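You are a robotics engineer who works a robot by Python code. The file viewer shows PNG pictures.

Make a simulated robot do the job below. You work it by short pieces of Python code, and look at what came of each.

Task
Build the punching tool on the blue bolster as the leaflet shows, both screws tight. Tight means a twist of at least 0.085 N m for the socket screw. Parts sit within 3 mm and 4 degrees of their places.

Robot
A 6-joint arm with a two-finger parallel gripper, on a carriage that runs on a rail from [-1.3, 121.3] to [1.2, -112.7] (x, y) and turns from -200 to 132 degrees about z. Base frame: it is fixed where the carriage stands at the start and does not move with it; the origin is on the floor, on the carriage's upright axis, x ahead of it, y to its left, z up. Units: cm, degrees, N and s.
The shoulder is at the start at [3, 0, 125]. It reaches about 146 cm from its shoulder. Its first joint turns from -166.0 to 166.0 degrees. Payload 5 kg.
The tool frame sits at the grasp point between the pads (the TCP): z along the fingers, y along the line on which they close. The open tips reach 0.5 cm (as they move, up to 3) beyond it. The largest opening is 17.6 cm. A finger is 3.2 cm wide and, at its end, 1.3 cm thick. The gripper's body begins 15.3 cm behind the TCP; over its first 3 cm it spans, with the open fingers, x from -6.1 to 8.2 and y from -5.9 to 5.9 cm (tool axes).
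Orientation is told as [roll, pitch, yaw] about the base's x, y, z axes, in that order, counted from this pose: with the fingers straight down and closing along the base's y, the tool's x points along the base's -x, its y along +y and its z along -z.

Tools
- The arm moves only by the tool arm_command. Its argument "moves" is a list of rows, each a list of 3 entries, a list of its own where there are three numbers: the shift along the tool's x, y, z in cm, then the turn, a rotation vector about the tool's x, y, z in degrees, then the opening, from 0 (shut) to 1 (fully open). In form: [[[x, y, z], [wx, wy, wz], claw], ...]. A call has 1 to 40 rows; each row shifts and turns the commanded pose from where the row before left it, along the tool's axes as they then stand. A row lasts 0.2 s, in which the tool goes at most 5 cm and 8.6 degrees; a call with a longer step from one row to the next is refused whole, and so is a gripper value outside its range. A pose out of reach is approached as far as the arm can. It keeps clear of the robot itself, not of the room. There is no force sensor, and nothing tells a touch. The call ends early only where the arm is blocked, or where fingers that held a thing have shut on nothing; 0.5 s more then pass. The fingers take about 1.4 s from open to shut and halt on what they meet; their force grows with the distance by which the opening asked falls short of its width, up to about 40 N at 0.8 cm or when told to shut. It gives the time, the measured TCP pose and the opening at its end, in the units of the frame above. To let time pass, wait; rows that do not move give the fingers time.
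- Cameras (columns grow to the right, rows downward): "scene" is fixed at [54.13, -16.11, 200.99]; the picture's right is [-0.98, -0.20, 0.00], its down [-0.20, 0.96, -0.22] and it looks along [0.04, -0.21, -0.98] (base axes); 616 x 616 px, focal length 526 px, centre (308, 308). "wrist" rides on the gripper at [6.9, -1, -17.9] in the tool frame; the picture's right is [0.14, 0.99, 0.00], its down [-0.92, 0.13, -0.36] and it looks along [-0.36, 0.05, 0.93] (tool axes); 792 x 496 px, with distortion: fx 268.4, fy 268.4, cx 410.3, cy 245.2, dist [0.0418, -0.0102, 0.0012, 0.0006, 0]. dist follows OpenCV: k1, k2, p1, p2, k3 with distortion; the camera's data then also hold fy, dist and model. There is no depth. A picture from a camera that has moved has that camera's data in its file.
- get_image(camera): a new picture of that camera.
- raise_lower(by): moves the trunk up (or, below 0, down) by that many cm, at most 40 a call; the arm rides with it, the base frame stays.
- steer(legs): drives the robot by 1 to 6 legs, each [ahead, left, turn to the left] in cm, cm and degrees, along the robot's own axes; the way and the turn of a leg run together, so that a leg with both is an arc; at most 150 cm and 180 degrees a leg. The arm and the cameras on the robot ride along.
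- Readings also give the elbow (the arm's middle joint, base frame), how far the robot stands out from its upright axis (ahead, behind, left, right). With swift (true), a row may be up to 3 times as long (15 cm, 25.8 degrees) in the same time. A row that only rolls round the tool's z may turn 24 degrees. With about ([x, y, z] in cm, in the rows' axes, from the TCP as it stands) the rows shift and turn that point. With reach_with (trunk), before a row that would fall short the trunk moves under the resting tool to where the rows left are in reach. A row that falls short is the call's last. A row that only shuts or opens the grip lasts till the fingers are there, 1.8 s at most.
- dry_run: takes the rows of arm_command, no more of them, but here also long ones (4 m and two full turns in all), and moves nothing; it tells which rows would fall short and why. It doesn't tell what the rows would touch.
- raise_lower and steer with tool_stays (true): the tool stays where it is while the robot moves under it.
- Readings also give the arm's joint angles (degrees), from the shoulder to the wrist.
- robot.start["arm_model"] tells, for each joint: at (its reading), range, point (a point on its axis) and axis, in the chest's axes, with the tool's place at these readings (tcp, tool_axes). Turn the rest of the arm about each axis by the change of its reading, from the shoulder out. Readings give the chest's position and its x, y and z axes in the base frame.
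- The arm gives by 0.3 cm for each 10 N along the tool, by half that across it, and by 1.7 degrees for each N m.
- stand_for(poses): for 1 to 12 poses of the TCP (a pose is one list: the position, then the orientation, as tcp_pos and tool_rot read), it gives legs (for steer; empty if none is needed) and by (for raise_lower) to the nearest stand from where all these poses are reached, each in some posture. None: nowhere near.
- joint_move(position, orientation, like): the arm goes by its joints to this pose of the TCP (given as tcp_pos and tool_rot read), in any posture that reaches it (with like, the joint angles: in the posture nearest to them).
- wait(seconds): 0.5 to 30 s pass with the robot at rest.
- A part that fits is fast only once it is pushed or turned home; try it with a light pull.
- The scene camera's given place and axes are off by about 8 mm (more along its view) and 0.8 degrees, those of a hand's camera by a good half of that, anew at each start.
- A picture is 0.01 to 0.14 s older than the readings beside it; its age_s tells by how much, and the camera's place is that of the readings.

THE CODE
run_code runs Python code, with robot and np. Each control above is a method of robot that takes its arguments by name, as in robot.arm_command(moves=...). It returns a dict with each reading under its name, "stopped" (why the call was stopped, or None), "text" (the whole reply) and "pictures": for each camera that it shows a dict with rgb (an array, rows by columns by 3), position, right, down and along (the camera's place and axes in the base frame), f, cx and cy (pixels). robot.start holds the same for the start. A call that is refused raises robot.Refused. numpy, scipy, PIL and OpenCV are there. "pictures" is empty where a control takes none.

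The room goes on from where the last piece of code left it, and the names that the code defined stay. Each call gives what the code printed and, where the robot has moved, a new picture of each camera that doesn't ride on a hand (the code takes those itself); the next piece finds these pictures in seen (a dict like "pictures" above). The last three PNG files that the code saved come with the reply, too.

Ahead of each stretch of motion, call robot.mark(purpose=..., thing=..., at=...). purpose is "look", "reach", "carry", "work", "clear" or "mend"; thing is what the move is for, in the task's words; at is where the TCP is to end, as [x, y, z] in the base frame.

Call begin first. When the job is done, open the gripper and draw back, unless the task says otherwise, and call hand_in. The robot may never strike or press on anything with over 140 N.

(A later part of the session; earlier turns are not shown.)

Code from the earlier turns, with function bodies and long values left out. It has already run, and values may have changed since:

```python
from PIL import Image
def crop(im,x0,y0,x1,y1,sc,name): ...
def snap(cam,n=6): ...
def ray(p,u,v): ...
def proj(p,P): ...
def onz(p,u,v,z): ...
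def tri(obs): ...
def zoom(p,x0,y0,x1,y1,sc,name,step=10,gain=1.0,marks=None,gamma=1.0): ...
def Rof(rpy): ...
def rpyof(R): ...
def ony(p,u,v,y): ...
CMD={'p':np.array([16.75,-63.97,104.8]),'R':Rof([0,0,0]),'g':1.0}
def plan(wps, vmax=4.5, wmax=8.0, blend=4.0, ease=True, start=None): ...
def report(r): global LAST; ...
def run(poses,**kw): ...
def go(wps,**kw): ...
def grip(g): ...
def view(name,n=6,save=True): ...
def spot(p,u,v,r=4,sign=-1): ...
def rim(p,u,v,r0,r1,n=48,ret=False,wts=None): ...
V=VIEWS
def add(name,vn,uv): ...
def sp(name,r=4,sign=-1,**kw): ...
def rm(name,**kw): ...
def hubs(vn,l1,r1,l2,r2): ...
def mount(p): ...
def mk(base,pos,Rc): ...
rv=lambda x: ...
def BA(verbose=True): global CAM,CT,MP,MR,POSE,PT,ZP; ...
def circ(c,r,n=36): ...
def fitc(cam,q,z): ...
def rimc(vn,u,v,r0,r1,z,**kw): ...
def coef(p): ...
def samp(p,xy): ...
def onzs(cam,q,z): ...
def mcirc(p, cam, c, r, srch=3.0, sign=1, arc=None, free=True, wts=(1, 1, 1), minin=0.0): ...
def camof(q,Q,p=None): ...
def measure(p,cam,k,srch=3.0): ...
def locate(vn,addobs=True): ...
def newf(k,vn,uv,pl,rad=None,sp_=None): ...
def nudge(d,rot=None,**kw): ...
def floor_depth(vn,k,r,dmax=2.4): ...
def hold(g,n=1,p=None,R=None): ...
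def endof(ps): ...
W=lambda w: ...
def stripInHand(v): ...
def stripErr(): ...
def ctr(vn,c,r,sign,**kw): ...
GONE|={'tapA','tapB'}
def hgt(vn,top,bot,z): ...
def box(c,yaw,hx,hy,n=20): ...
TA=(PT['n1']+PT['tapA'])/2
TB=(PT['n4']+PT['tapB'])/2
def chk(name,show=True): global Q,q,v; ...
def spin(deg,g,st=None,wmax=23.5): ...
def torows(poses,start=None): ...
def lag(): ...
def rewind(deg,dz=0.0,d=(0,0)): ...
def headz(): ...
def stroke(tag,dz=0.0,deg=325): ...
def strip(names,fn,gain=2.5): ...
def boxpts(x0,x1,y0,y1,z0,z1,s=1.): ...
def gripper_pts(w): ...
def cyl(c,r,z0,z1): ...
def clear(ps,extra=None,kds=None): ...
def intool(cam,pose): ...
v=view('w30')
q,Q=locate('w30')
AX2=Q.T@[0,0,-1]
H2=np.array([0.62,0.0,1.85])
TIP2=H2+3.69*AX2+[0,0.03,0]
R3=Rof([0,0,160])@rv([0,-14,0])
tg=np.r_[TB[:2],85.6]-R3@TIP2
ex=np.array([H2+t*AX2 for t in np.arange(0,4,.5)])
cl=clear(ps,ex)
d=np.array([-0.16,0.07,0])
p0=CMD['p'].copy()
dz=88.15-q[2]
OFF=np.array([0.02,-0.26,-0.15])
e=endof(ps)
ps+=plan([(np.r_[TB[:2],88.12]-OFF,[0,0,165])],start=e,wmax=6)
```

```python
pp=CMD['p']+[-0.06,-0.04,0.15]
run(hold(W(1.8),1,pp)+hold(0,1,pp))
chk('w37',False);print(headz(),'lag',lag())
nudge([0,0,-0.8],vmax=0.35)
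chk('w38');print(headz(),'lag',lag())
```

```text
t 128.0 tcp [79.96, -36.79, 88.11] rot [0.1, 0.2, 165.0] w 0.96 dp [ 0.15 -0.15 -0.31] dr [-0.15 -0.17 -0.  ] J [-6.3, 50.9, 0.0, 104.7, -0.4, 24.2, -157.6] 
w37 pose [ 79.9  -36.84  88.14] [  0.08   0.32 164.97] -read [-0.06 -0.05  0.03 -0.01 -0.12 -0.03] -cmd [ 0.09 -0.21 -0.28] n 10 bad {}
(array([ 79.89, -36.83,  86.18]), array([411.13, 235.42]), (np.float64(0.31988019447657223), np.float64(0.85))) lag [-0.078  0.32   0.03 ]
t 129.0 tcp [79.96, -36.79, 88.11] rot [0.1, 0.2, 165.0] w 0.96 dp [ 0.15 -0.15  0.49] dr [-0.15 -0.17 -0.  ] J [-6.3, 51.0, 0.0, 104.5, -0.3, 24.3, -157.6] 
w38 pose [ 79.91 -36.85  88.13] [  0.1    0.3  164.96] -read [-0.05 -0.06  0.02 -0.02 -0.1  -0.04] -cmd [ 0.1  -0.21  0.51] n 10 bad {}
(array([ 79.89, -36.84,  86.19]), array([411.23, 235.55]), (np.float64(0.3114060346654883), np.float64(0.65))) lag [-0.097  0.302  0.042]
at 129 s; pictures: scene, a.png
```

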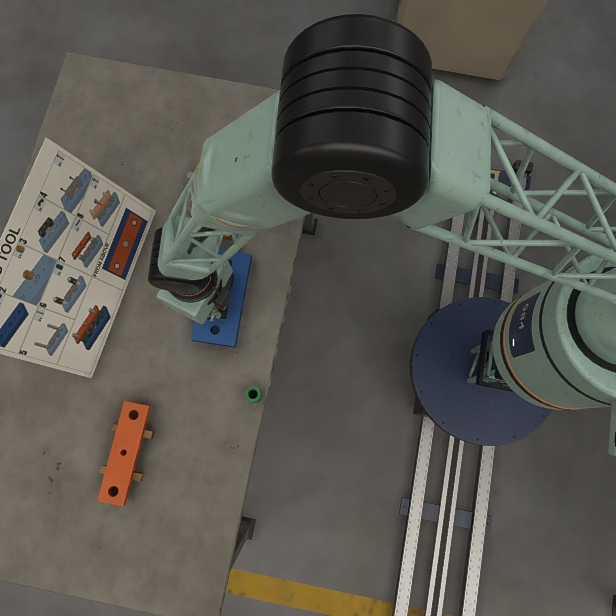

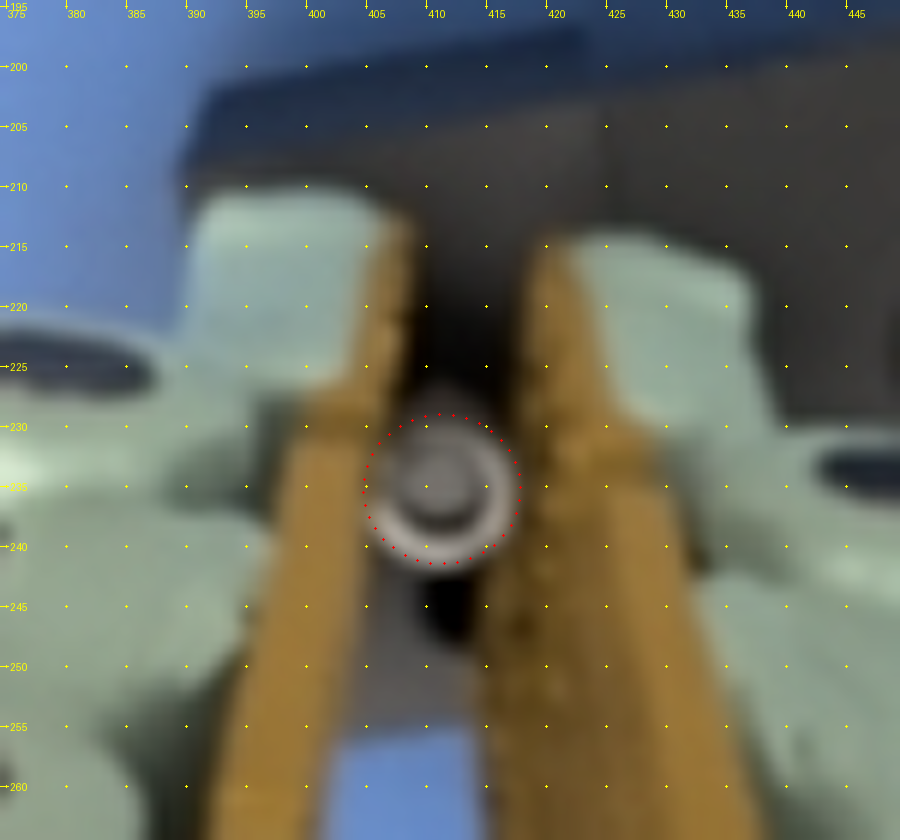

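```python
ps=hold(0,1,CMD['p']+[0,0,0.58]);ps+=spin(324,0,endof(ps));run(ps)
chk('w39');print(headz(),'lag',lag())
stroke('w40',dz=0.05,deg=330);stroke('w41',deg=330)
```

```text
t 133.4 tcp [79.94, -36.74, 88.07] rot [0.0, -0.1, -159.3] w 0.96 dp [ 0.13 -0.1  -0.13] dr [-0.04  0.09 -0.3 ] J [-6.2, 51.1, 0.0, 104.4, 0.0, 24.6, 166.3] 
w39 pose [ 79.94 -36.82  88.04] [   0.05   -0.03 -158.92] -read [-0.   -0.08 -0.03 -0.02 -0.08  0.38] -cmd [ 0.13 -0.19 -0.16] n 15 bad {}
(array([ 79.87, -36.82,  86.06]), array([410.87, 235.74]), (np.float64(0.2944421796425448), np.float64(0.875))) lag [-0.046 -0.032 -0.075]
t 139.3 tcp [79.82, -36.7, 87.89] rot [0.1, 0.1, 170.6] w 0.96 dp [ 0.01 -0.06 -0.36] dr [-0.11 -0.08 -0.4 ] J [-6.3, 51.0, 0.0, 104.7, -0.2, 24.2, -163.5] 
w40a pose [ 79.86 -36.83  88.01] [  0.08   0.23 170.72] -read [ 0.04 -0.13  0.12 -0.   -0.13  0.12] -cmd [ 0.05 -0.19 -0.24] n 11 bad {}
    (array([ 79.89, -36.81,  86.14]), array([411.1 , 235.31]), (np.float64(0.3048489417629125), np.float64(0.775))) lag [-0.08   0.229  0.281]
t 143.7 tcp [79.78, -36.84, 87.9] rot [0.4, -0.1, -159.5] w 0.96 dp [-0.03 -0.2  -0.35] dr [-0.41 -0.05 -0.5 ] J [-6.4, 51.1, 0.0, 104.6, -1.1, 24.3, 167.7] 
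w40b pose [ 79.89 -36.82  87.91] [   0.49   -0.03 -159.28] -read [ 0.11  0.02  0.01 -0.06 -0.1   0.22] -cmd [ 0.08 -0.18 -0.34] n 16 bad {}
    (array([ 79.88, -36.84,  85.83]), array([411.35, 234.81]), (np.float64(0.24578713160088256), np.float64(0.95))) lag [-0.492 -0.034  0.279] DRAW 0.1
t 149.2 tcp [79.85, -36.82, 88.08] rot [0.4, 0.1, 171.0] w 0.96 dp [ 0.04 -0.18 -0.17] dr [-0.41 -0.04 -0.  ] J [-6.4, 51.1, 0.0, 104.5, -0.9, 24.5, -163.0] 
w41a pose [ 79.86 -36.82  88.01] [  0.4    0.14 171.04] -read [ 0.01  0.   -0.07 -0.01 -0.04  0.04] -cmd [ 0.05 -0.18 -0.24] n 11 bad {}
    (array([ 79.89, -36.82,  86.06]), array([411.19, 234.88]), (np.float64(0.2901368742335472), np.float64(1.0))) lag [-0.402  0.14  -0.038]
t 153.6 tcp [79.82, -36.73, 87.91] rot [0.1, -0.2, -159.2] w 0.96 dp [ 0.01 -0.09 -0.34] dr [-0.16  0.15 -0.2 ] J [-6.3, 51.2, 0.0, 104.3, -0.3, 24.8, 166.5] 
w41b pose [ 79.89 -36.84  87.92] [   0.14   -0.02 -159.16] -read [ 0.07 -0.11  0.01  0.03 -0.18  0.04] -cmd [ 0.08 -0.2  -0.33] n 15 bad {}
    (array([ 79.93, -36.93,  85.78]), array([412.56, 234.51]), (np.float64(0.2589087209185108), np.float64(0.675))) lag [-0.136 -0.022  0.164] DRAW 0.094
at 154 s; pictures: scene, a.png, b.png
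```

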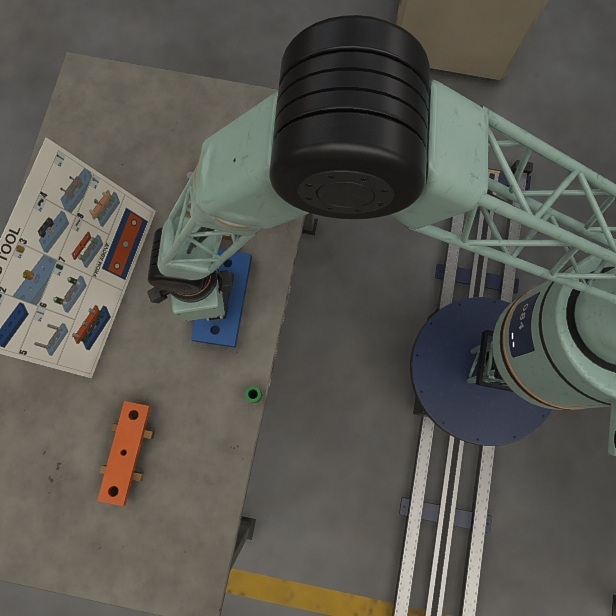

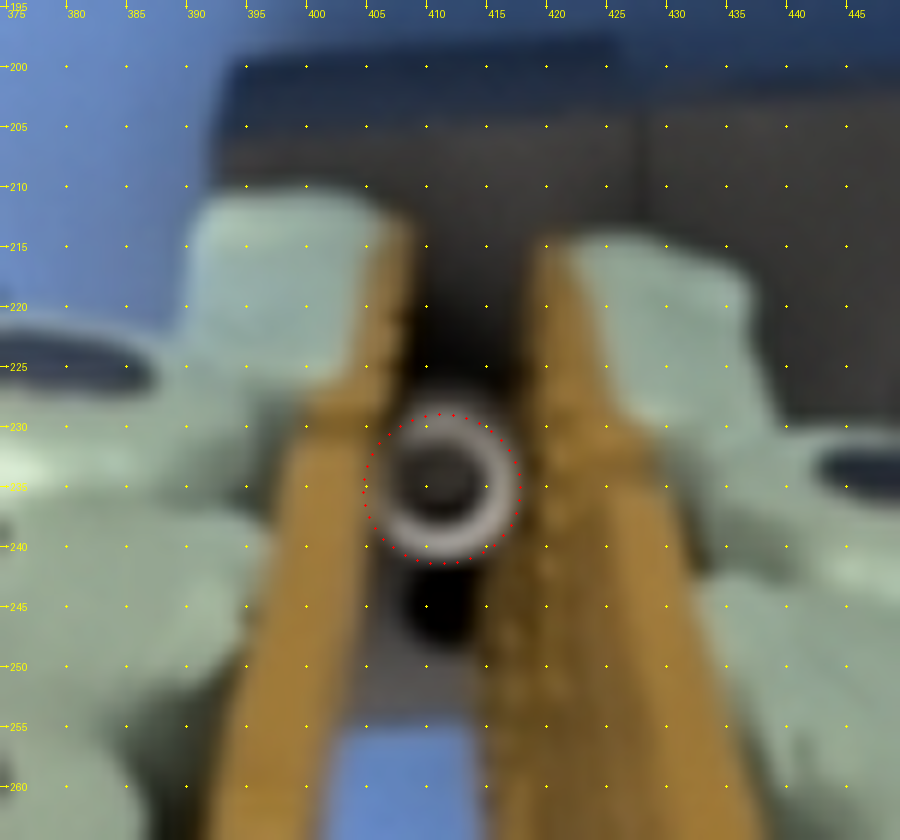

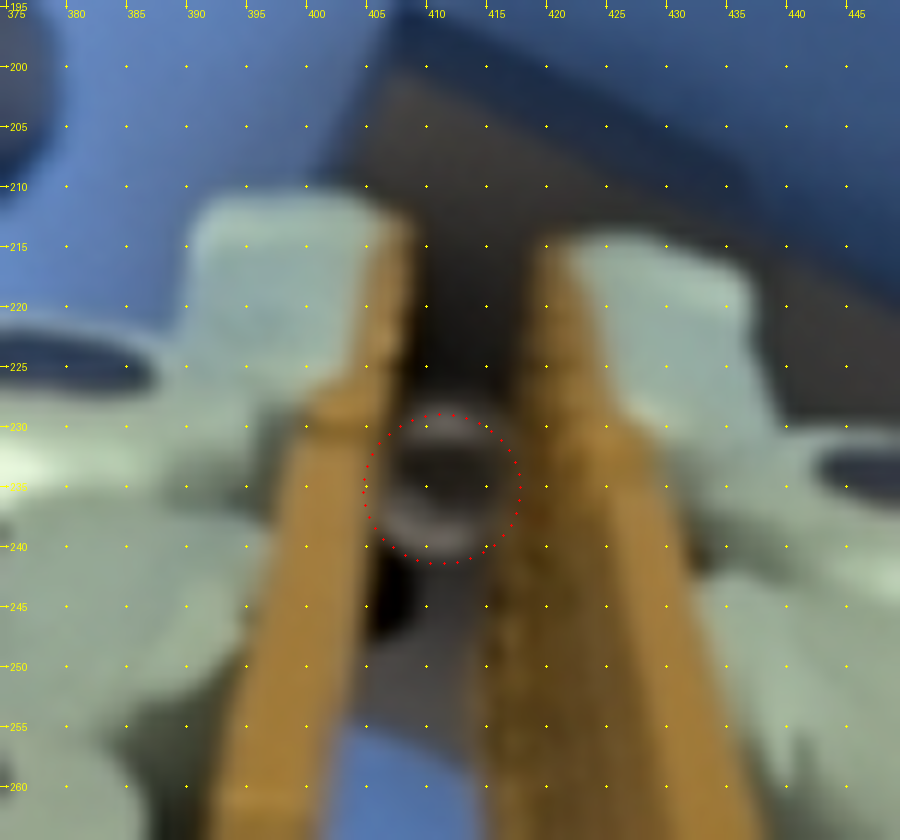

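```python
stroke('w42',deg=330);stroke('w43',dz=-0.06,deg=330)
```

```text
t 159.7 tcp [79.96, -36.76, 88.02] rot [0.1, 0.0, 170.7] w 0.96 dp [ 0.15 -0.12 -0.23] dr [-0.1   0.02 -0.3 ] J [-6.3, 51.1, 0.0, 104.5, -0.2, 24.5, -163.5] 
w42a pose [ 79.91 -36.84  87.99] [  0.1    0.08 170.66] -read [-0.05 -0.08 -0.03 -0.01 -0.08 -0.04] -cmd [ 0.1  -0.2  -0.26] n 11 bad {}
    (array([ 79.89, -36.82,  85.96]), array([411.06, 235.13]), (np.float64(0.30056030593023236), np.float64(0.925))) lag [-0.099  0.081  0.34 ]
t 164.7 tcp [79.9, -36.85, 87.96] rot [0.2, -0.2, -159.1] w 0.96 dp [ 0.09 -0.21 -0.29] dr [-0.26  0.12 -0.1 ] J [-6.3, 51.2, 0.0, 104.4, -0.4, 24.5, 166.6] 
w42b pose [ 79.93 -36.82  87.88] [   0.17   -0.12 -159.13] -read [ 0.03  0.03 -0.08  0.06 -0.07 -0.03] -cmd [ 0.12 -0.19 -0.37] n 15 bad {}
    (array([ 79.88, -36.83,  85.69]), array([411.07, 234.74]), (np.float64(0.2622679502231912), np.float64(1.0))) lag [-0.167 -0.116  0.133] DRAW 0.109
t 170.3 tcp [79.86, -36.83, 88.04] rot [0.2, 0.1, 171.0] w 0.88 dp [ 0.05 -0.19 -0.15] dr [-0.21 -0.07 -0.  ] J [-6.3, 51.0, 0.0, 104.6, -0.6, 24.2, -163.4] 
w43a pose [ 79.91 -36.83  88.06] [  0.21   0.3  171.  ] -read [ 0.05 -0.    0.02 -0.05 -0.2   0.  ] -cmd [ 0.1  -0.2  -0.13] n 12 bad {}
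    (array([ 79.89, -36.82,  85.89]), array([411.09, 234.62]), (np.float64(0.2791886716274301), np.float64(1.0))) lag [-0.213  0.303 -0.003]
t 174.6 tcp [79.86, -36.84, 88.01] rot [0.2, 0.1, -159.5] w 0.88 dp [ 0.05 -0.2  -0.18] dr [-0.15 -0.16 -0.5 ] J [-6.3, 51.0, 0.0, 104.6, -0.3, 24.2, 166.7] 
w43b pose [ 79.93 -36.82  88.02] [   0.1     0.2  -158.73] -read [ 0.07  0.02  0.01  0.13 -0.06  0.77] -cmd [ 0.11 -0.18 -0.17] n 15 bad {}
    (array([ 79.87, -36.81,  85.69]), array([410.85, 234.3 ]), (np.float64(0.29185364219305077), np.float64(0.775))) lag [-0.096  0.201 -0.269] DRAW 0.04
at 175 s; pictures: scene, a.png, b.png
```

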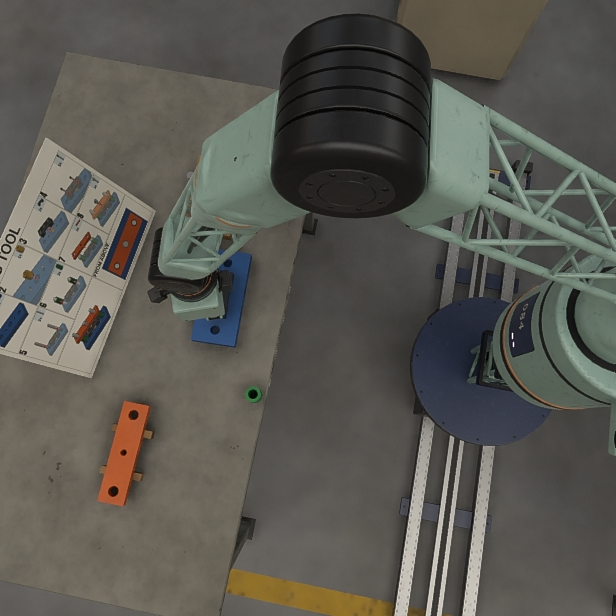

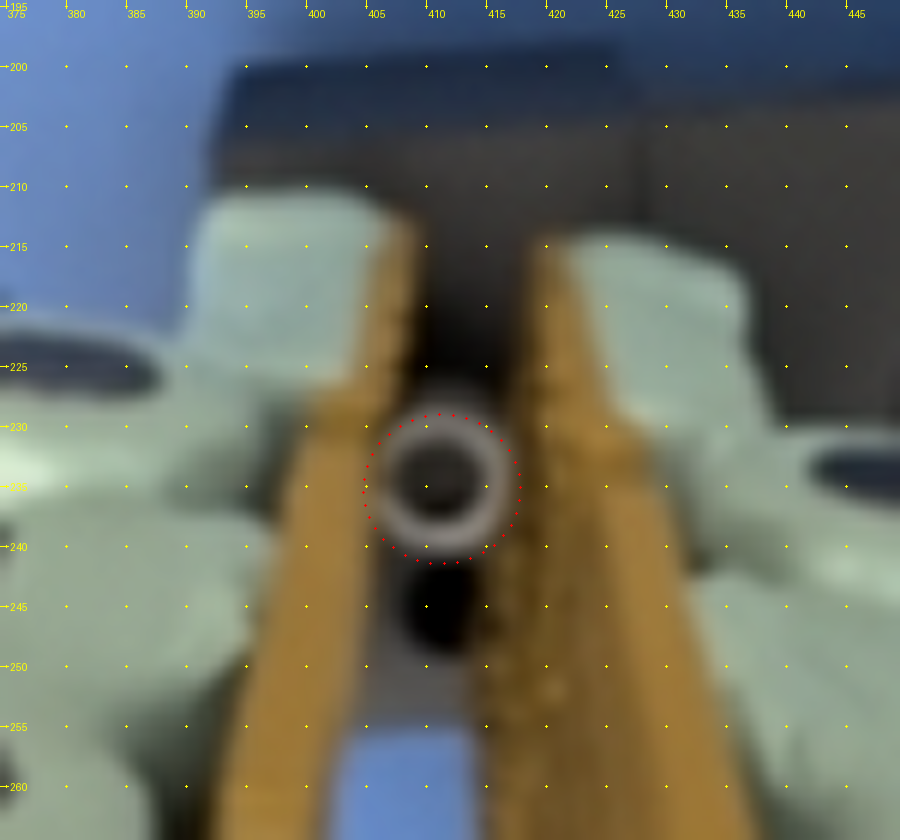

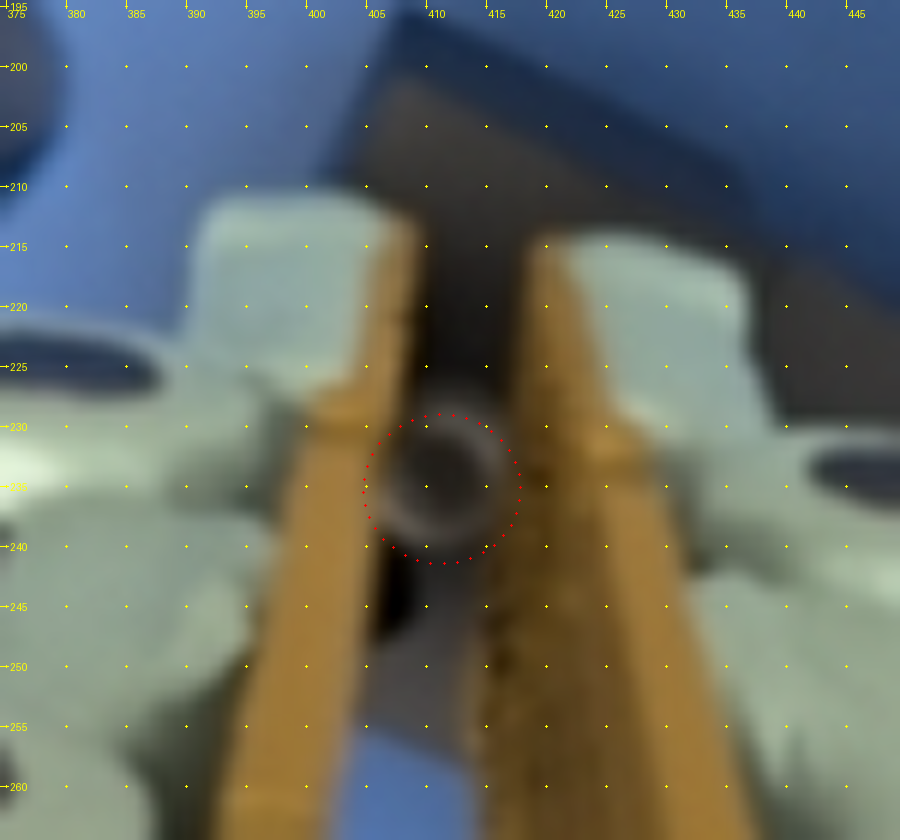

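```python
def creep(deg,g=0,wmax=16):
    tail=[2.0,1.0,0.6,0.4,0.3,0.3,0.3,0.3]
    ps=spin(deg-sum(tail),g,wmax=wmax) if deg>sum(tail)+1 else [];e=endof(ps) if ps else CMD
    ps+=[(e['p'].copy(),e['R']@rv([0,0,a]),g) for a in np.cumsum(tail+[0])]
    return run(ps)
rewind(330,-0.16,(-0.02,0))
chk('w44a');print(headz(),'lag',lag())
creep(60)
chk('w44b');print(headz(),'lag',lag())
```

```text
t 180.3 tcp [79.8, -36.75, 87.88] rot [0.1, 0.0, 170.9] w 0.97 dp [ 0.01 -0.11 -0.15] dr [-0.1   0.02 -0.1 ] J [-6.3, 51.2, 0.0, 104.6, -0.3, 24.3, -163.6] 
w44a pose [ 79.83 -36.82  87.86] [  0.13   0.14 170.87] -read [ 0.03 -0.07 -0.02 -0.05 -0.14 -0.03] -cmd [ 0.04 -0.19 -0.17] n 11 bad {}
(array([ 79.89, -36.82,  85.76]), array([411.22, 233.9 ]), (np.float64(0.2784376122346835), np.float64(1.0))) lag [-0.13   0.144  0.129]
t 183.3 tcp [79.8, -36.75, 88.02] rot [-0.2, -0.5, 110.8] w 0.97 dp [ 0.01 -0.11 -0.01] dr [ 0.54 -0.01 -0.2 ] J [-6.0, 51.2, 0.0, 104.5, 1.5, 24.3, -105.4] 
w44b pose [ 79.87 -36.79  87.87] [  0.01  -0.01 110.96] -read [ 0.07 -0.04 -0.15 -0.53  0.02  0.16] -cmd [ 0.08 -0.15 -0.16] n 12 bad {}
(array([ 79.9 , -36.85,  85.81]), array([411.35, 233.84]), (np.float64(0.29683043559503813), np.float64(1.0))) lag [-0.009 -0.014  0.041]
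at 183 s; pictures: scene, a.png
```

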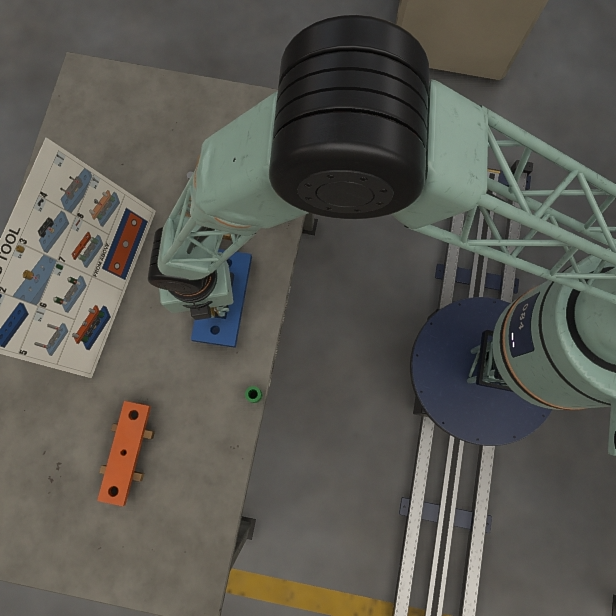

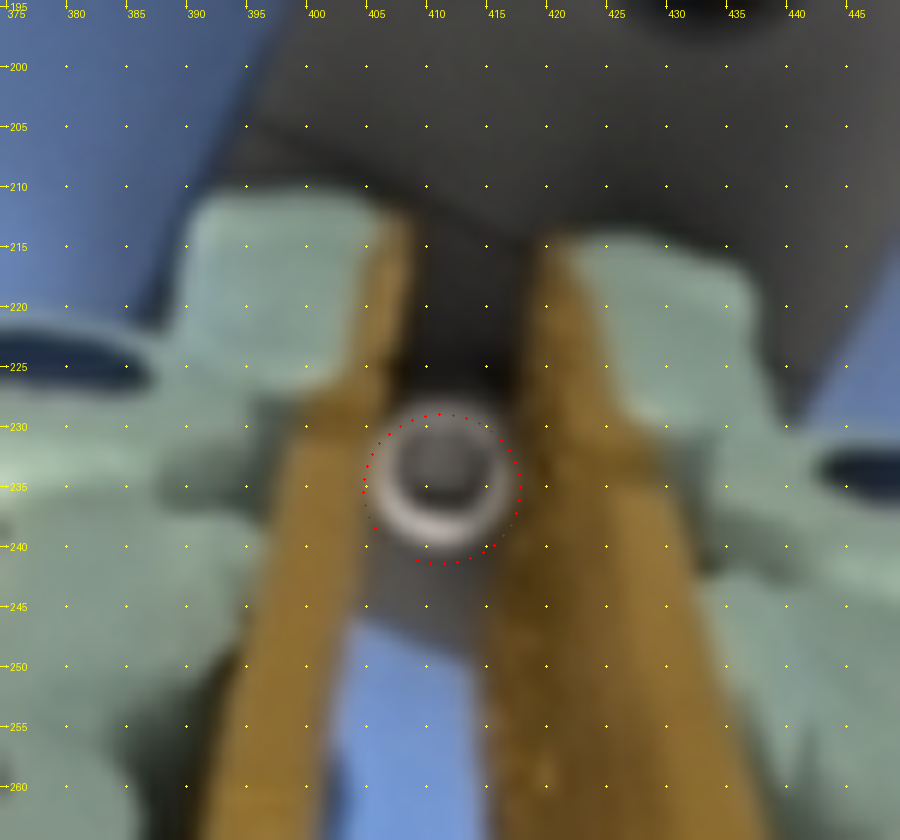

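```python
report(robot.wait(seconds=0.5))
chk('w44c');print(headz(),'lag',lag())
creep(180)
chk('w44d');print(headz(),'lag',lag())
report(robot.wait(seconds=0.5))
chk('w44e');print(headz(),'lag',lag())
```

```text
t 183.8 tcp [79.8, -36.74, 88.03] rot [-0.1, -0.3, 110.8] w 0.97 dp [ 0.01 -0.1  -0.  ] dr [ 0.32  0.01 -0.2 ] J [-6.1, 51.2, 0.0, 104.5, 0.9, 24.3, -104.7] 
w44c pose [ 79.87 -36.79  87.88] [ -0.05  -0.38 110.88] -read [ 0.07 -0.05 -0.15  0.05  0.08  0.08] -cmd [ 0.08 -0.16 -0.15] n 12 bad {}
(array([ 79.9 , -36.85,  85.82]), array([411.38, 233.74]), (np.float64(0.3032123181976823), np.float64(0.9))) lag [ 0.046 -0.378  0.119]
t 188.5 tcp [79.93, -36.88, 88.01] rot [0.0, 1.1, -68.9] w 0.97 dp [ 0.14 -0.24 -0.02] dr [1.03 0.4  0.1 ] J [-5.8, 51.2, 0.0, 104.3, 2.8, 24.7, 72.9] 
w44d pose [ 79.91 -36.81  88.06] [  0.01   0.52 -68.79] -read [-0.02  0.07  0.05 -0.54 -0.22  0.1 ] -cmd [ 0.12 -0.18  0.03] n 6 bad {}
(array([ 79.91, -36.84,  85.84]), array([411.1 , 234.64]), (np.float64(0.31245111003860515), np.float64(0.8))) lag [-0.011  0.518 -0.205]
t 189.0 tcp [79.92, -36.85, 88.01] rot [0.0, 0.3, -69.2] w 0.97 dp [ 0.13 -0.21 -0.02] dr [ 0.28  0.11 -0.2 ] J [-6.1, 51.2, 0.0, 104.4, 0.7, 24.6, 75.4] 
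w44e pose [ 79.9  -36.78  88.03] [ -0.09   0.11 -69.25] -read [-0.02  0.07  0.02 -0.21  0.01 -0.04] -cmd [ 0.11 -0.15 -0.  ] n 6 bad {}
(array([ 79.89, -36.86,  85.73]), array([410.88, 234.56]), (np.float64(0.309410245315411), np.float64(0.775))) lag [0.086 0.112 0.245]
at 189 s; pictures: scene, a.png
```

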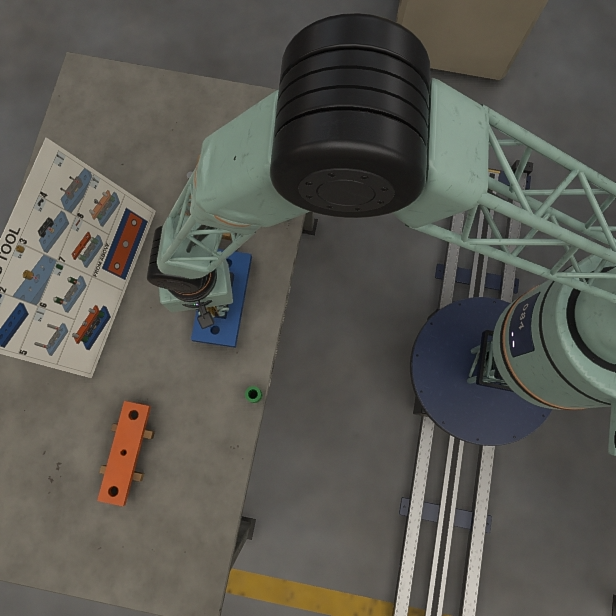

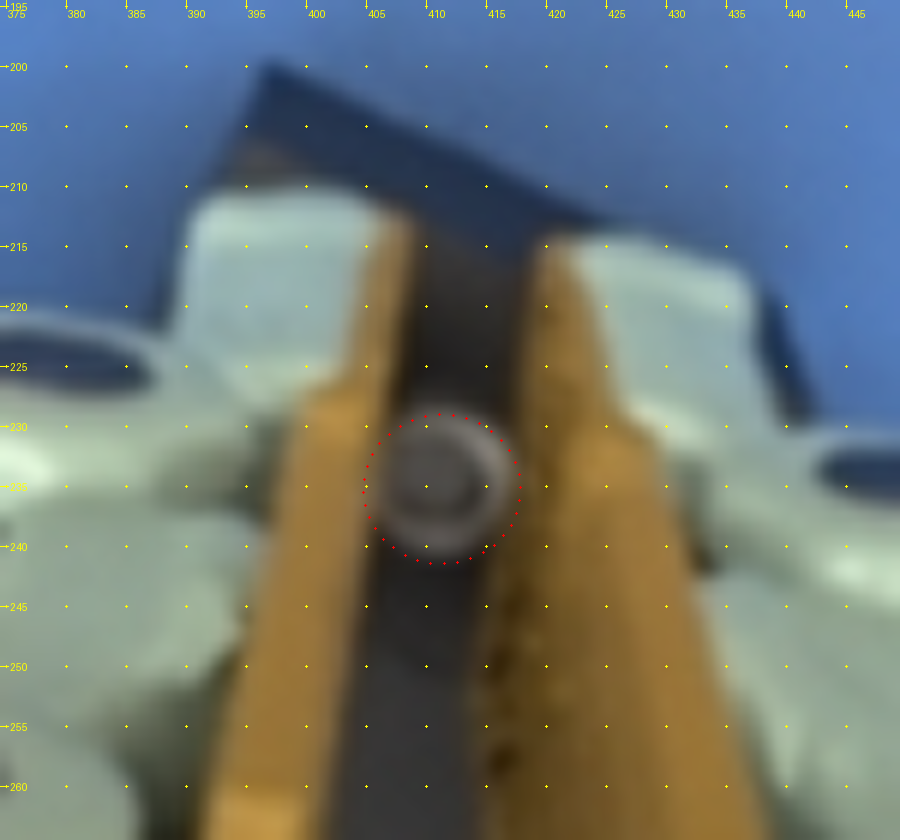

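```python
run(spin(90,0,wmax=16))
report(robot.wait(seconds=1.0))
chk('w44f');print(headz(),'lag',lag())
Image.fromarray(np.vstack([strip(['w39','w40b','w41b','w42b','w43b','w44f'],0),strip(['w20','w23b','w24b','w25b','w26b','w27b'],0)])).save('c.png')
```

```text
t 190.9 tcp [79.88, -36.88, 88.02] rot [0.0, 0.0, -159.1] w 0.84 dp [ 0.09 -0.24 -0.01] dr [-0.  -0.  -0.1] J [-6.2, 51.1, 0.0, 104.6, 0.0, 24.3, 166.1] 
t 191.9 tcp [79.81, -36.78, 87.98] rot [0.2, 0.2, -159.2] w 0.84 dp [ 0.02 -0.14 -0.05] dr [-0.12 -0.26 -0.2 ] J [-6.3, 51.0, 0.0, 104.8, -0.3, 23.9, 166.5] 
w44f pose [ 79.87 -36.83  87.98] [   0.21    0.29 -159.21] -read [ 0.06 -0.05  0.    0.02 -0.09 -0.01] -cmd [ 0.08 -0.19 -0.05] n 15 bad {}
(array([ 79.9 , -36.87,  85.59]), array([411.85, 233.39]), (np.float64(0.2473275199422602), np.float64(0.725))) lag [-0.212  0.289  0.215]
at 192 s; pictures: scene, a.png, c.png
```

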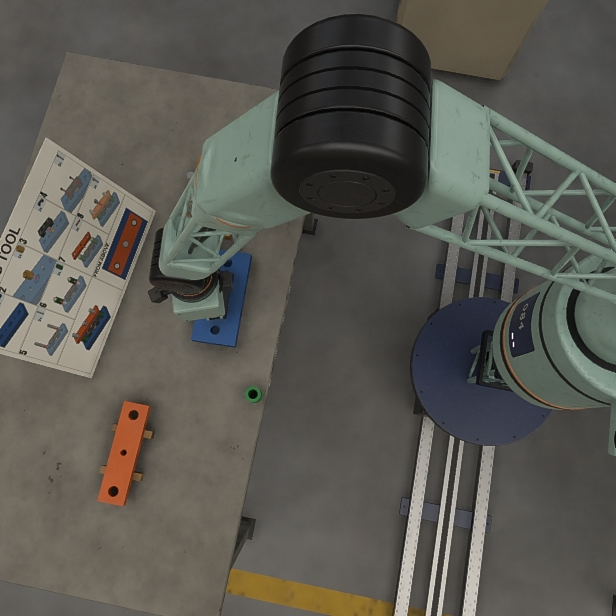

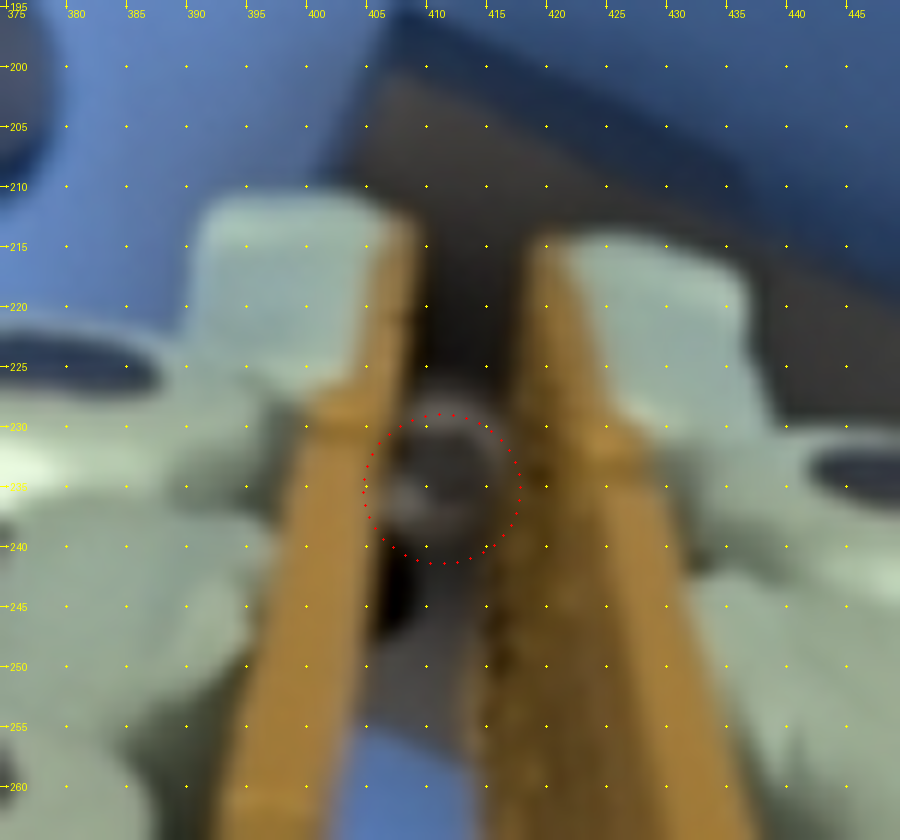

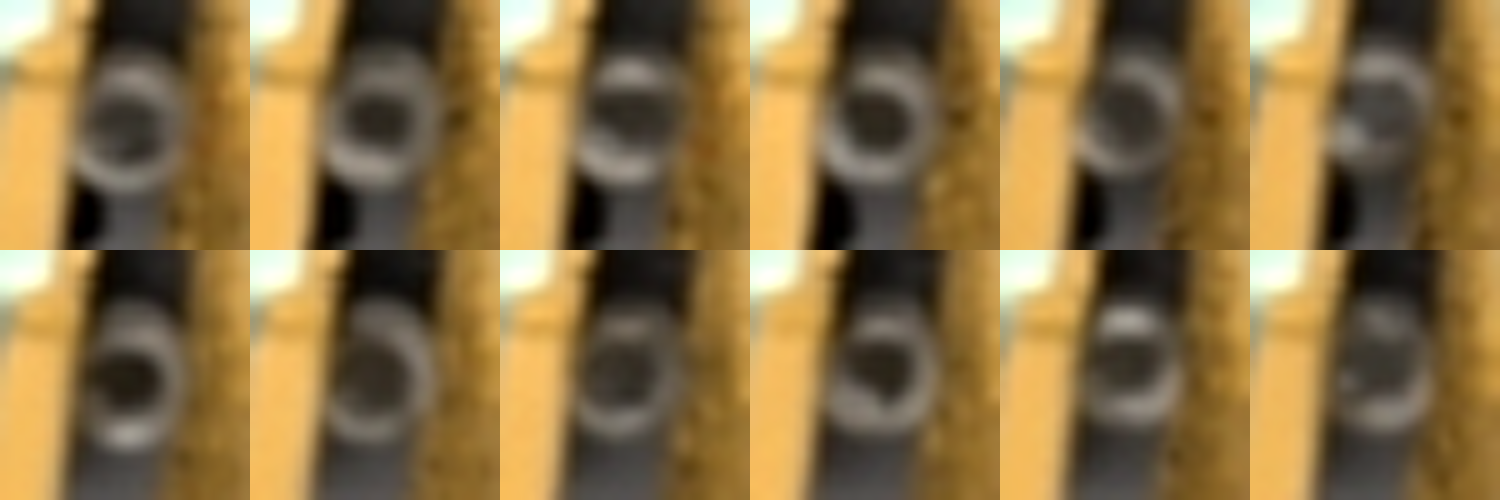

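```python
def hexph(n,T_=None,z=85.8):
    p=V[n];cam=CAM[n];m=mcirc(p,cam,[*T_[:2],z],.3,srch=2);c=m[0]
    m2=mcirc(p,cam,c,.48,srch=1.5,sign=-1)
    a=np.linspace(0,2*np.pi,72,endpoint=False);out=[]
    H=np.zeros(10,complex)
    for r in(.22,.26,.3,.34):
        g=samp(p,proj(cam,c+r*np.c_[np.cos(a),np.sin(a),0*a])).mean(1);H+=np.array([(g*np.exp(-1j*k*a)).mean() for k in range(10)])
    print(n,'amp',np.abs(H[3:]).round(1),'ang6',round(np.degrees(-np.angle(H[6]))/6%60,1),'mean',round(abs(H[0])/4))
for n in['w19','w21','w23a','w24a','w25a','w26a','w27a','w28']:hexph(n,TA)
for n in['w36','w37','w38','w40a','w41a','w42a','w43a','w44a','w44b','w44c','w44d','w44e']:hexph(n,TB)
print('screw A seen from B')
for n in['w36','w37','w39','w40a','w40b','w41a','w42a','w43a','w44a','w44b','w44c','w44f']:hexph(n,TA,85.7)
zoom(V['w44c'],340,140,480,260,8,'a.png',gain=1.7)
zoom(V['w44a'],380,170,560,280,7,'b.png',gain=1.7)
```

```text
w19 amp [4.2 3.3 1.9 2.6 0.2 0.3 0.3] ang6 47.3 mean 56
w21 amp [5.5 2.8 0.5 1.7 0.8 0.7 0.2] ang6 46.7 mean 60
w23a amp [3.3 3.1 2.4 3.1 0.3 0.2 0.2] ang6 48.3 mean 60
w24a amp [2.7 2.4 0.8 1.8 0.8 0.4 0.7] ang6 43.1 mean 59
w25a amp [2.1 2.2 0.9 1.8 0.4 0.  0.2] ang6 38.6 mean 68
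w26a amp [2.9 1.2 0.7 2.7 1.1 0.7 0.3] ang6 44.0 mean 56
w27a amp [2.9 2.3 1.9 1.7 0.8 0.3 0.2] ang6 30.0 mean 47
w28 amp [1.7 1.5 2.3 1.5 1.1 0.5 0.2] ang6 36.5 mean 62
w36 amp [4.1 4.4 1.1 1.2 0.4 0.5 0.3] ang6 33.3 mean 84
w37 amp [1.7 3.  1.  3.1 0.1 0.5 0.5] ang6 57.6 mean 54
w38 amp [1.7 1.9 0.6 2.7 0.3 0.4 0.5] ang6 57.0 mean 55
w40a amp [2.3 2.6 0.3 1.6 0.8 0.4 0.2] ang6 10.0 mean 44
w41a amp [3.1 0.6 2.3 2.1 0.9 0.6 0.4] ang6 18.1 mean 43
w42a amp [3.4 0.3 2.  3.1 0.7 0.6 0.4] ang6 6.3 mean 47
w43a amp [2.3 2.2 0.8 1.4 0.9 0.4 0.8] ang6 7.2 mean 42
w44a amp [4.8 2.7 1.  2.3 1.1 0.3 0.5] ang6 9.1 mean 49
w44b amp [1.6 5.2 2.7 2.3 1.3 0.9 0.8] ang6 6.0 mean 54
w44c amp [1.6 4.3 1.8 1.7 1.  0.5 0.5] ang6 1.7 mean 52
w44d amp [4.4 2.4 0.5 0.7 0.5 0.3 0.2] ang6 16.7 mean 39
w44e amp [6.2 2.8 1.5 0.5 0.2 0.3 0.4] ang6 9.9 mean 43
screw A seen from B
w36 amp [1.8 2.  3.8 1.7 0.9 0.8 0.1] ang6 32.6 mean 89
w37 amp [6.6 2.3 2.3 1.  0.2 0.1 0.3] ang6 32.6 mean 90
w39 amp [1.2 2.  2.2 0.8 0.6 0.2 0.2] ang6 38.8 mean 93
w40a amp [3.3 1.7 2.4 1.1 0.6 0.6 0.1] ang6 44.5 mean 90
w40b amp [4.4 2.7 1.6 1.3 0.8 0.3 0.4] ang6 46.9 mean 82
w41a amp [3.6 2.6 1.3 2.2 1.  0.3 0. ] ang6 36.4 mean 92
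w42a amp [2.5 1.1 0.7 1.8 0.2 0.9 0.4] ang6 37.5 mean 90
w43a amp [5.3 2.  2.2 1.4 0.8 0.5 0.4] ang6 40.2 mean 89
w44a amp [4.5 0.6 1.7 2.  0.8 0.6 0.2] ang6 39.1 mean 89
w44b amp [1.7 1.3 0.1 1.4 1.6 0.6 0.2] ang6 37.0 mean 94
w44c amp [3.5 1.  0.5 1.3 1.7 1.1 0.2] ang6 36.5 mean 92
w44f amp [3.  3.  1.3 1.6 0.7 0.5 0.2] ang6 38.5 mean 88
at 192 s; pictures: a.png, b.png
```

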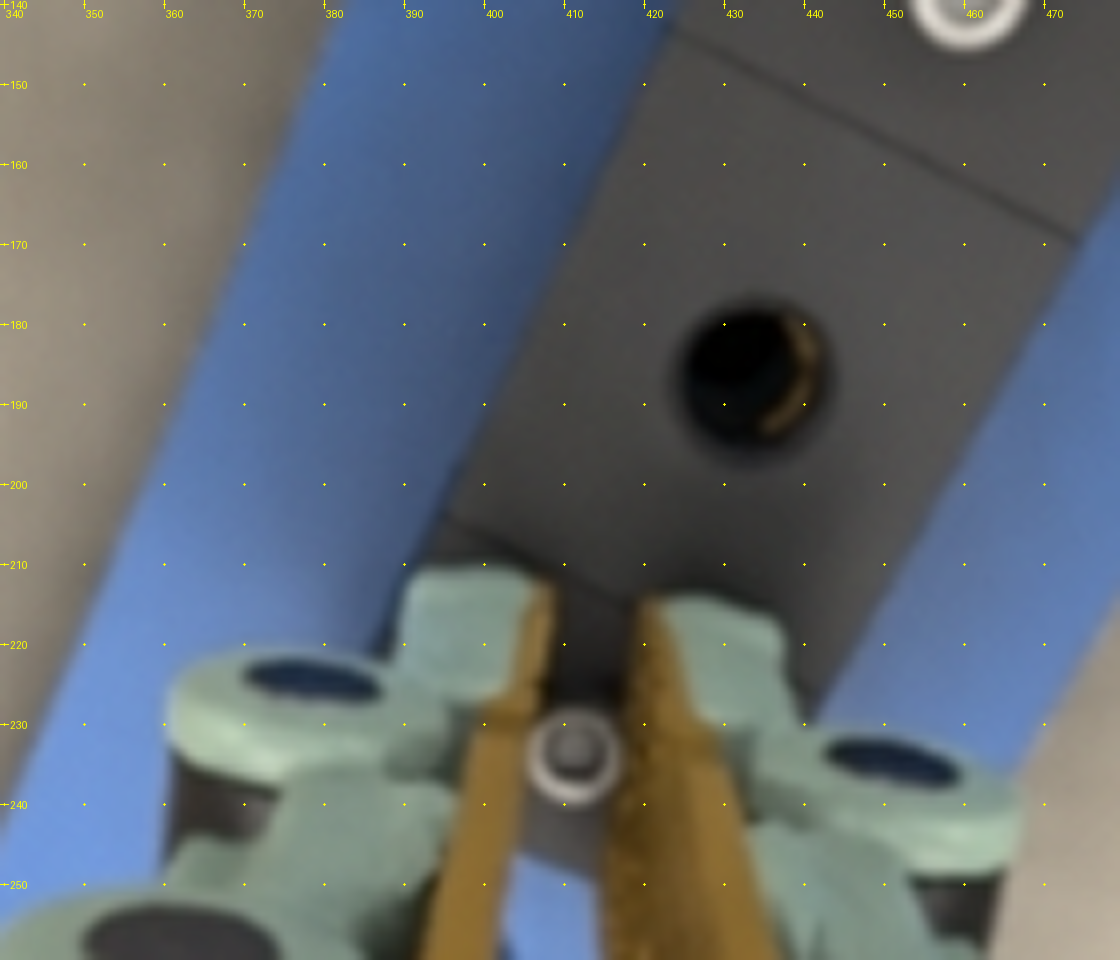

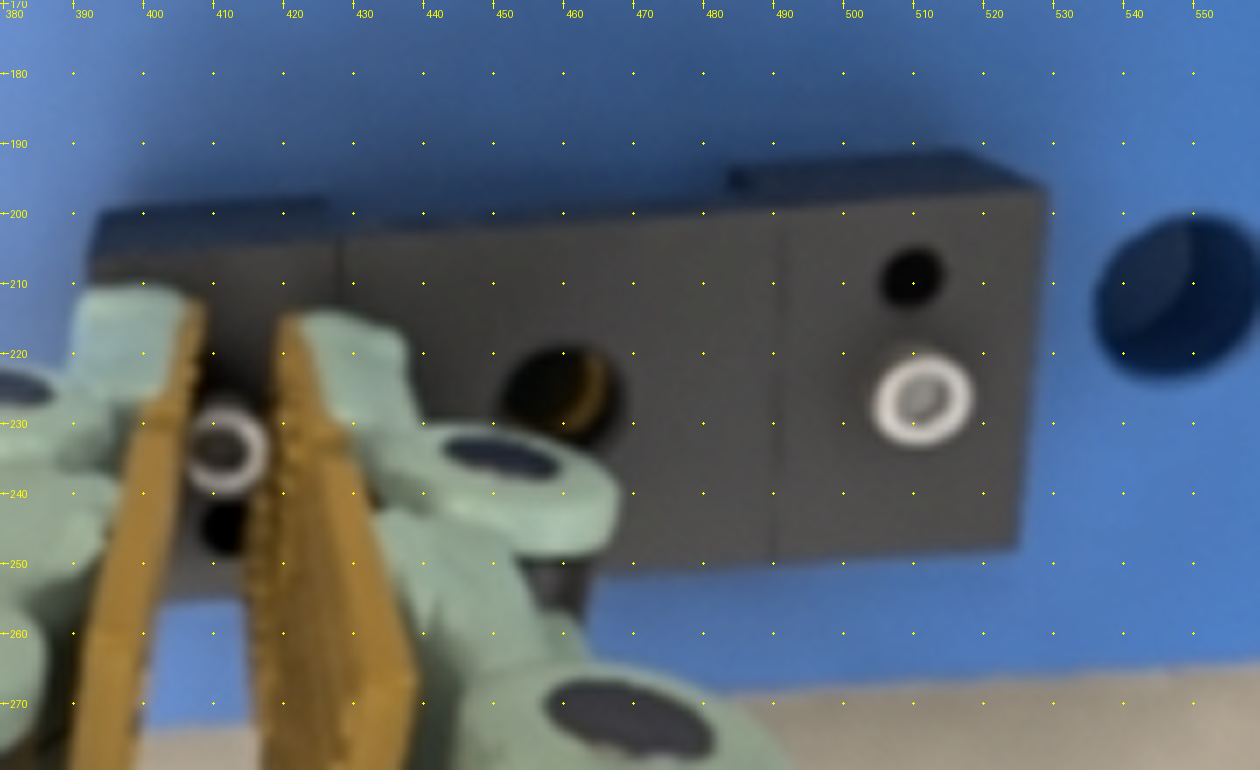

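```python
def chk(name,show=True,n=6):
    global v,q,Q
    v=view(name,n=n,save=False);q,Q=locate(name,False)
    if show:zoom(v,375,195,450,265,12,'a.png',gain=1.7,step=5)
grip(W(2.0))
chk('w45a',n=12);hexph('w45a',TB,85.7);print(headz())
run(spin(-90,W(2.0)))
chk('w45b',n=12);hexph('w45b',TB,85.7);print(headz())
pp=CMD['p']+[0,0,-0.25]
run(hold(W(2.0),1,pp)+hold(0,1,pp))
chk('w45c',n=6);hexph('w45c',TB,85.7)
run(spin(90,0,wmax=12))
chk('w45d',n=6);print(lag())
run(hold(W(2.0))+hold(W(2.0),1,CMD['p']+[0,0,0.5]))
chk('w45e',n=12);hexph('w45e',TB,85.7);print(headz())
Image.fromarray(strip(['w45a','w45b','w45c','w45d','w45e'],0)).save('c.png')
```

```text
t 192.4 tcp [79.79, -36.78, 87.94] rot [0.0, -0.2, -159.3] w 1.97 dp [-0.   -0.14 -0.09] dr [-0.07  0.19 -0.3 ] J [-6.3, 51.1, 0.0, 104.4, -0.5, 24.6, 166.7] 
w45a pose [ 79.84 -36.83  87.94] [   0.2    -0.21 -159.23] -read [ 0.05 -0.05 -0.   -0.19 -0.06  0.07] -cmd [ 0.05 -0.19 -0.09] n 16 bad {'rackscrew': 0.6}
w45a amp [4.3 0.7 0.6 0.4 0.4 0.4 0. ] ang6 13.4 mean 60
(array([ 79.87, -36.82,  85.65]), array([411.35, 233.29]), (np.float64(0.3039460419310253), np.float64(1.0)))
t 194.1 tcp [79.85, -36.8, 87.94] rot [0.0, -0.1, -68.6] w 1.97 dp [ 0.06 -0.16 -0.09] dr [-0.09 -0.04  0.4 ] J [-6.2, 51.1, 0.0, 104.5, 0.0, 24.5, 75.6] 
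w45b pose [ 79.86 -36.82  87.95] [ -0.01   0.1  -68.95] -read [ 0.01 -0.02  0.01  0.18  0.08 -0.35] -cmd [ 0.07 -0.18 -0.08] n 7 bad {}
w45b amp [3.3 2.7 0.6 0.5 0.5 0.2 0.4] ang6 24.1 mean 72
(array([ 79.9 , -36.85,  85.6 ]), array([411.61, 234.11]), (np.float64(0.3032711948301049), np.float64(1.0)))
t 194.9 tcp [79.82, -36.79, 87.75] rot [0.1, 0.0, -68.9] w 0.97 dp [ 0.03 -0.15 -0.03] dr [ 0.04 -0.09  0.1 ] J [-6.3, 51.2, 0.0, 104.6, -0.1, 24.1, 76.1] 
w45c pose [ 79.87 -36.74  87.85] [  0.11   0.03 -68.9 ] -read [0.05 0.05 0.1  0.03 0.   0.  ] -cmd [ 0.08 -0.11  0.07] n 6 bad {}
w45c amp [1.4 3.1 1.1 1.1 0.8 0.2 0.2] ang6 32.9 mean 41
t 197.1 tcp [79.84, -36.82, 87.79] rot [0.3, -0.3, -159.0] w 0.84 dp [ 0.05 -0.18  0.01] dr [-0.39  0.17  0.  ] J [-6.4, 51.3, 0.0, 104.2, -0.8, 24.9, 166.8] 
w45d pose [ 79.92 -36.81  87.88] [   0.22   -0.08 -158.67] -read [ 0.08  0.01  0.09  0.16 -0.18  0.33] -cmd [ 0.13 -0.17  0.1 ] n 15 bad {}
[-0.22  -0.078 -0.33 ]
t 198.2 tcp [79.87, -36.86, 88.08] rot [0.2, 0.0, -159.0] w 1.95 dp [ 0.08 -0.22 -0.2 ] dr [-0.19 -0.07 -0.  ] J [-6.3, 51.0, 0.0, 104.7, -0.4, 24.3, 166.5] 
w45e pose [ 79.88 -36.79  88.07] [   0.19    0.02 -159.03] -read [ 0.01  0.07 -0.01  0.02 -0.02 -0.03] -cmd [ 0.09 -0.15 -0.21] n 17 bad {'spot0': 0.6}
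w45e amp [2.3 2.  1.4 1.  0.3 0.4 0.3] ang6 35.2 mean 63
(array([ 79.87, -36.82,  85.63]), array([411.6 , 233.53]), (np.float64(0.3055833871632481), np.float64(0.9)))
at 198 s; pictures: scene, a.png, c.png
```

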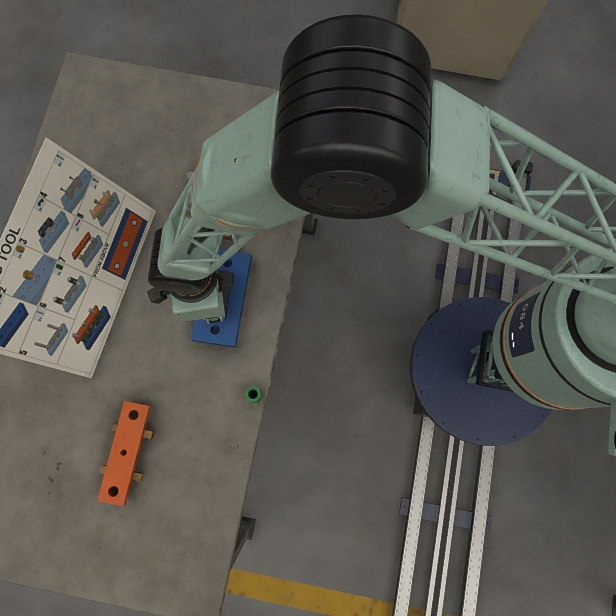

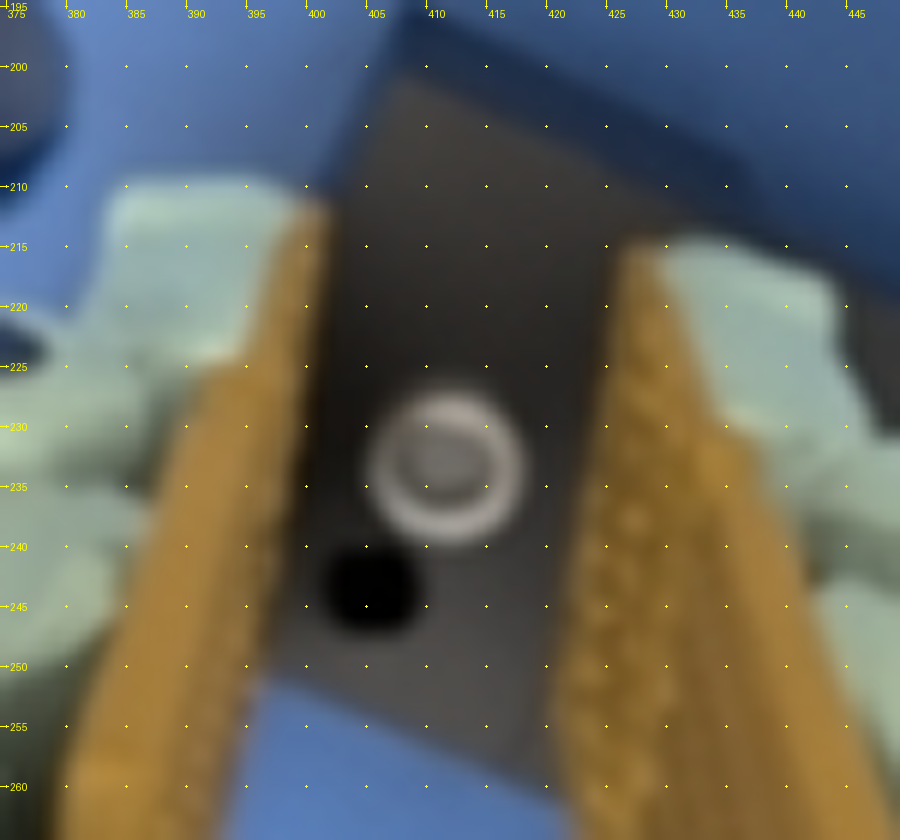

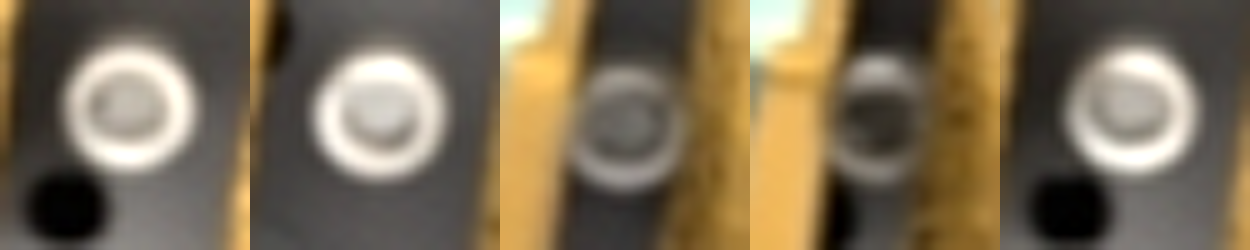

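```python
ps=spin(-120,W(2.0));e=endof(ps);pp=e['p']+[0,0,-0.25]
run(ps+hold(W(2.0),1,pp,e['R'])+hold(0,1,pp,e['R']))
chk('w46a',False)
for i in range(2):
    run(spin(14,0,wmax=8))
chk('w46b')
```

```text
t 201.6 tcp [79.8, -36.81, 87.87] rot [0.0, -0.2, -39.0] w 0.84 dp [ 0.01 -0.17 -0.16] dr [-0.13 -0.16 -0.  ] J [-6.3, 51.2, 0.0, 104.5, -0.3, 24.2, 46.3] 
w46a pose [ 79.85 -36.78  87.9 ] [  0.06  -0.07 -39.04] -read [ 0.05  0.03  0.03  0.13  0.06 -0.04] -cmd [ 0.06 -0.15 -0.13] n 9 bad {}
t 202.8 tcp [79.8, -36.8, 87.91] rot [0.1, -0.1, -52.7] w 0.92 dp [ 0.01 -0.16 -0.12] dr [-0.02 -0.14  0.3 ] J [-6.3, 51.1, 0.0, 104.5, -0.4, 24.3, 60.2] 
t 203.8 tcp [79.8, -36.78, 87.92] rot [-0.2, -0.2, -66.8] w 0.95 dp [ 0.01 -0.14 -0.11] dr [-0.26  0.11  0.2 ] J [-6.3, 51.2, 0.0, 104.4, -0.3, 24.6, 74.0] 
w46b pose [ 79.87 -36.74  87.92] [ -0.17  -0.12 -66.27] -read [0.07 0.04 0.   0.09 0.01 0.53] -cmd [ 0.08 -0.1  -0.11] n 6 bad {'pilB': 0.6}
at 204 s; pictures: scene, a.png
```

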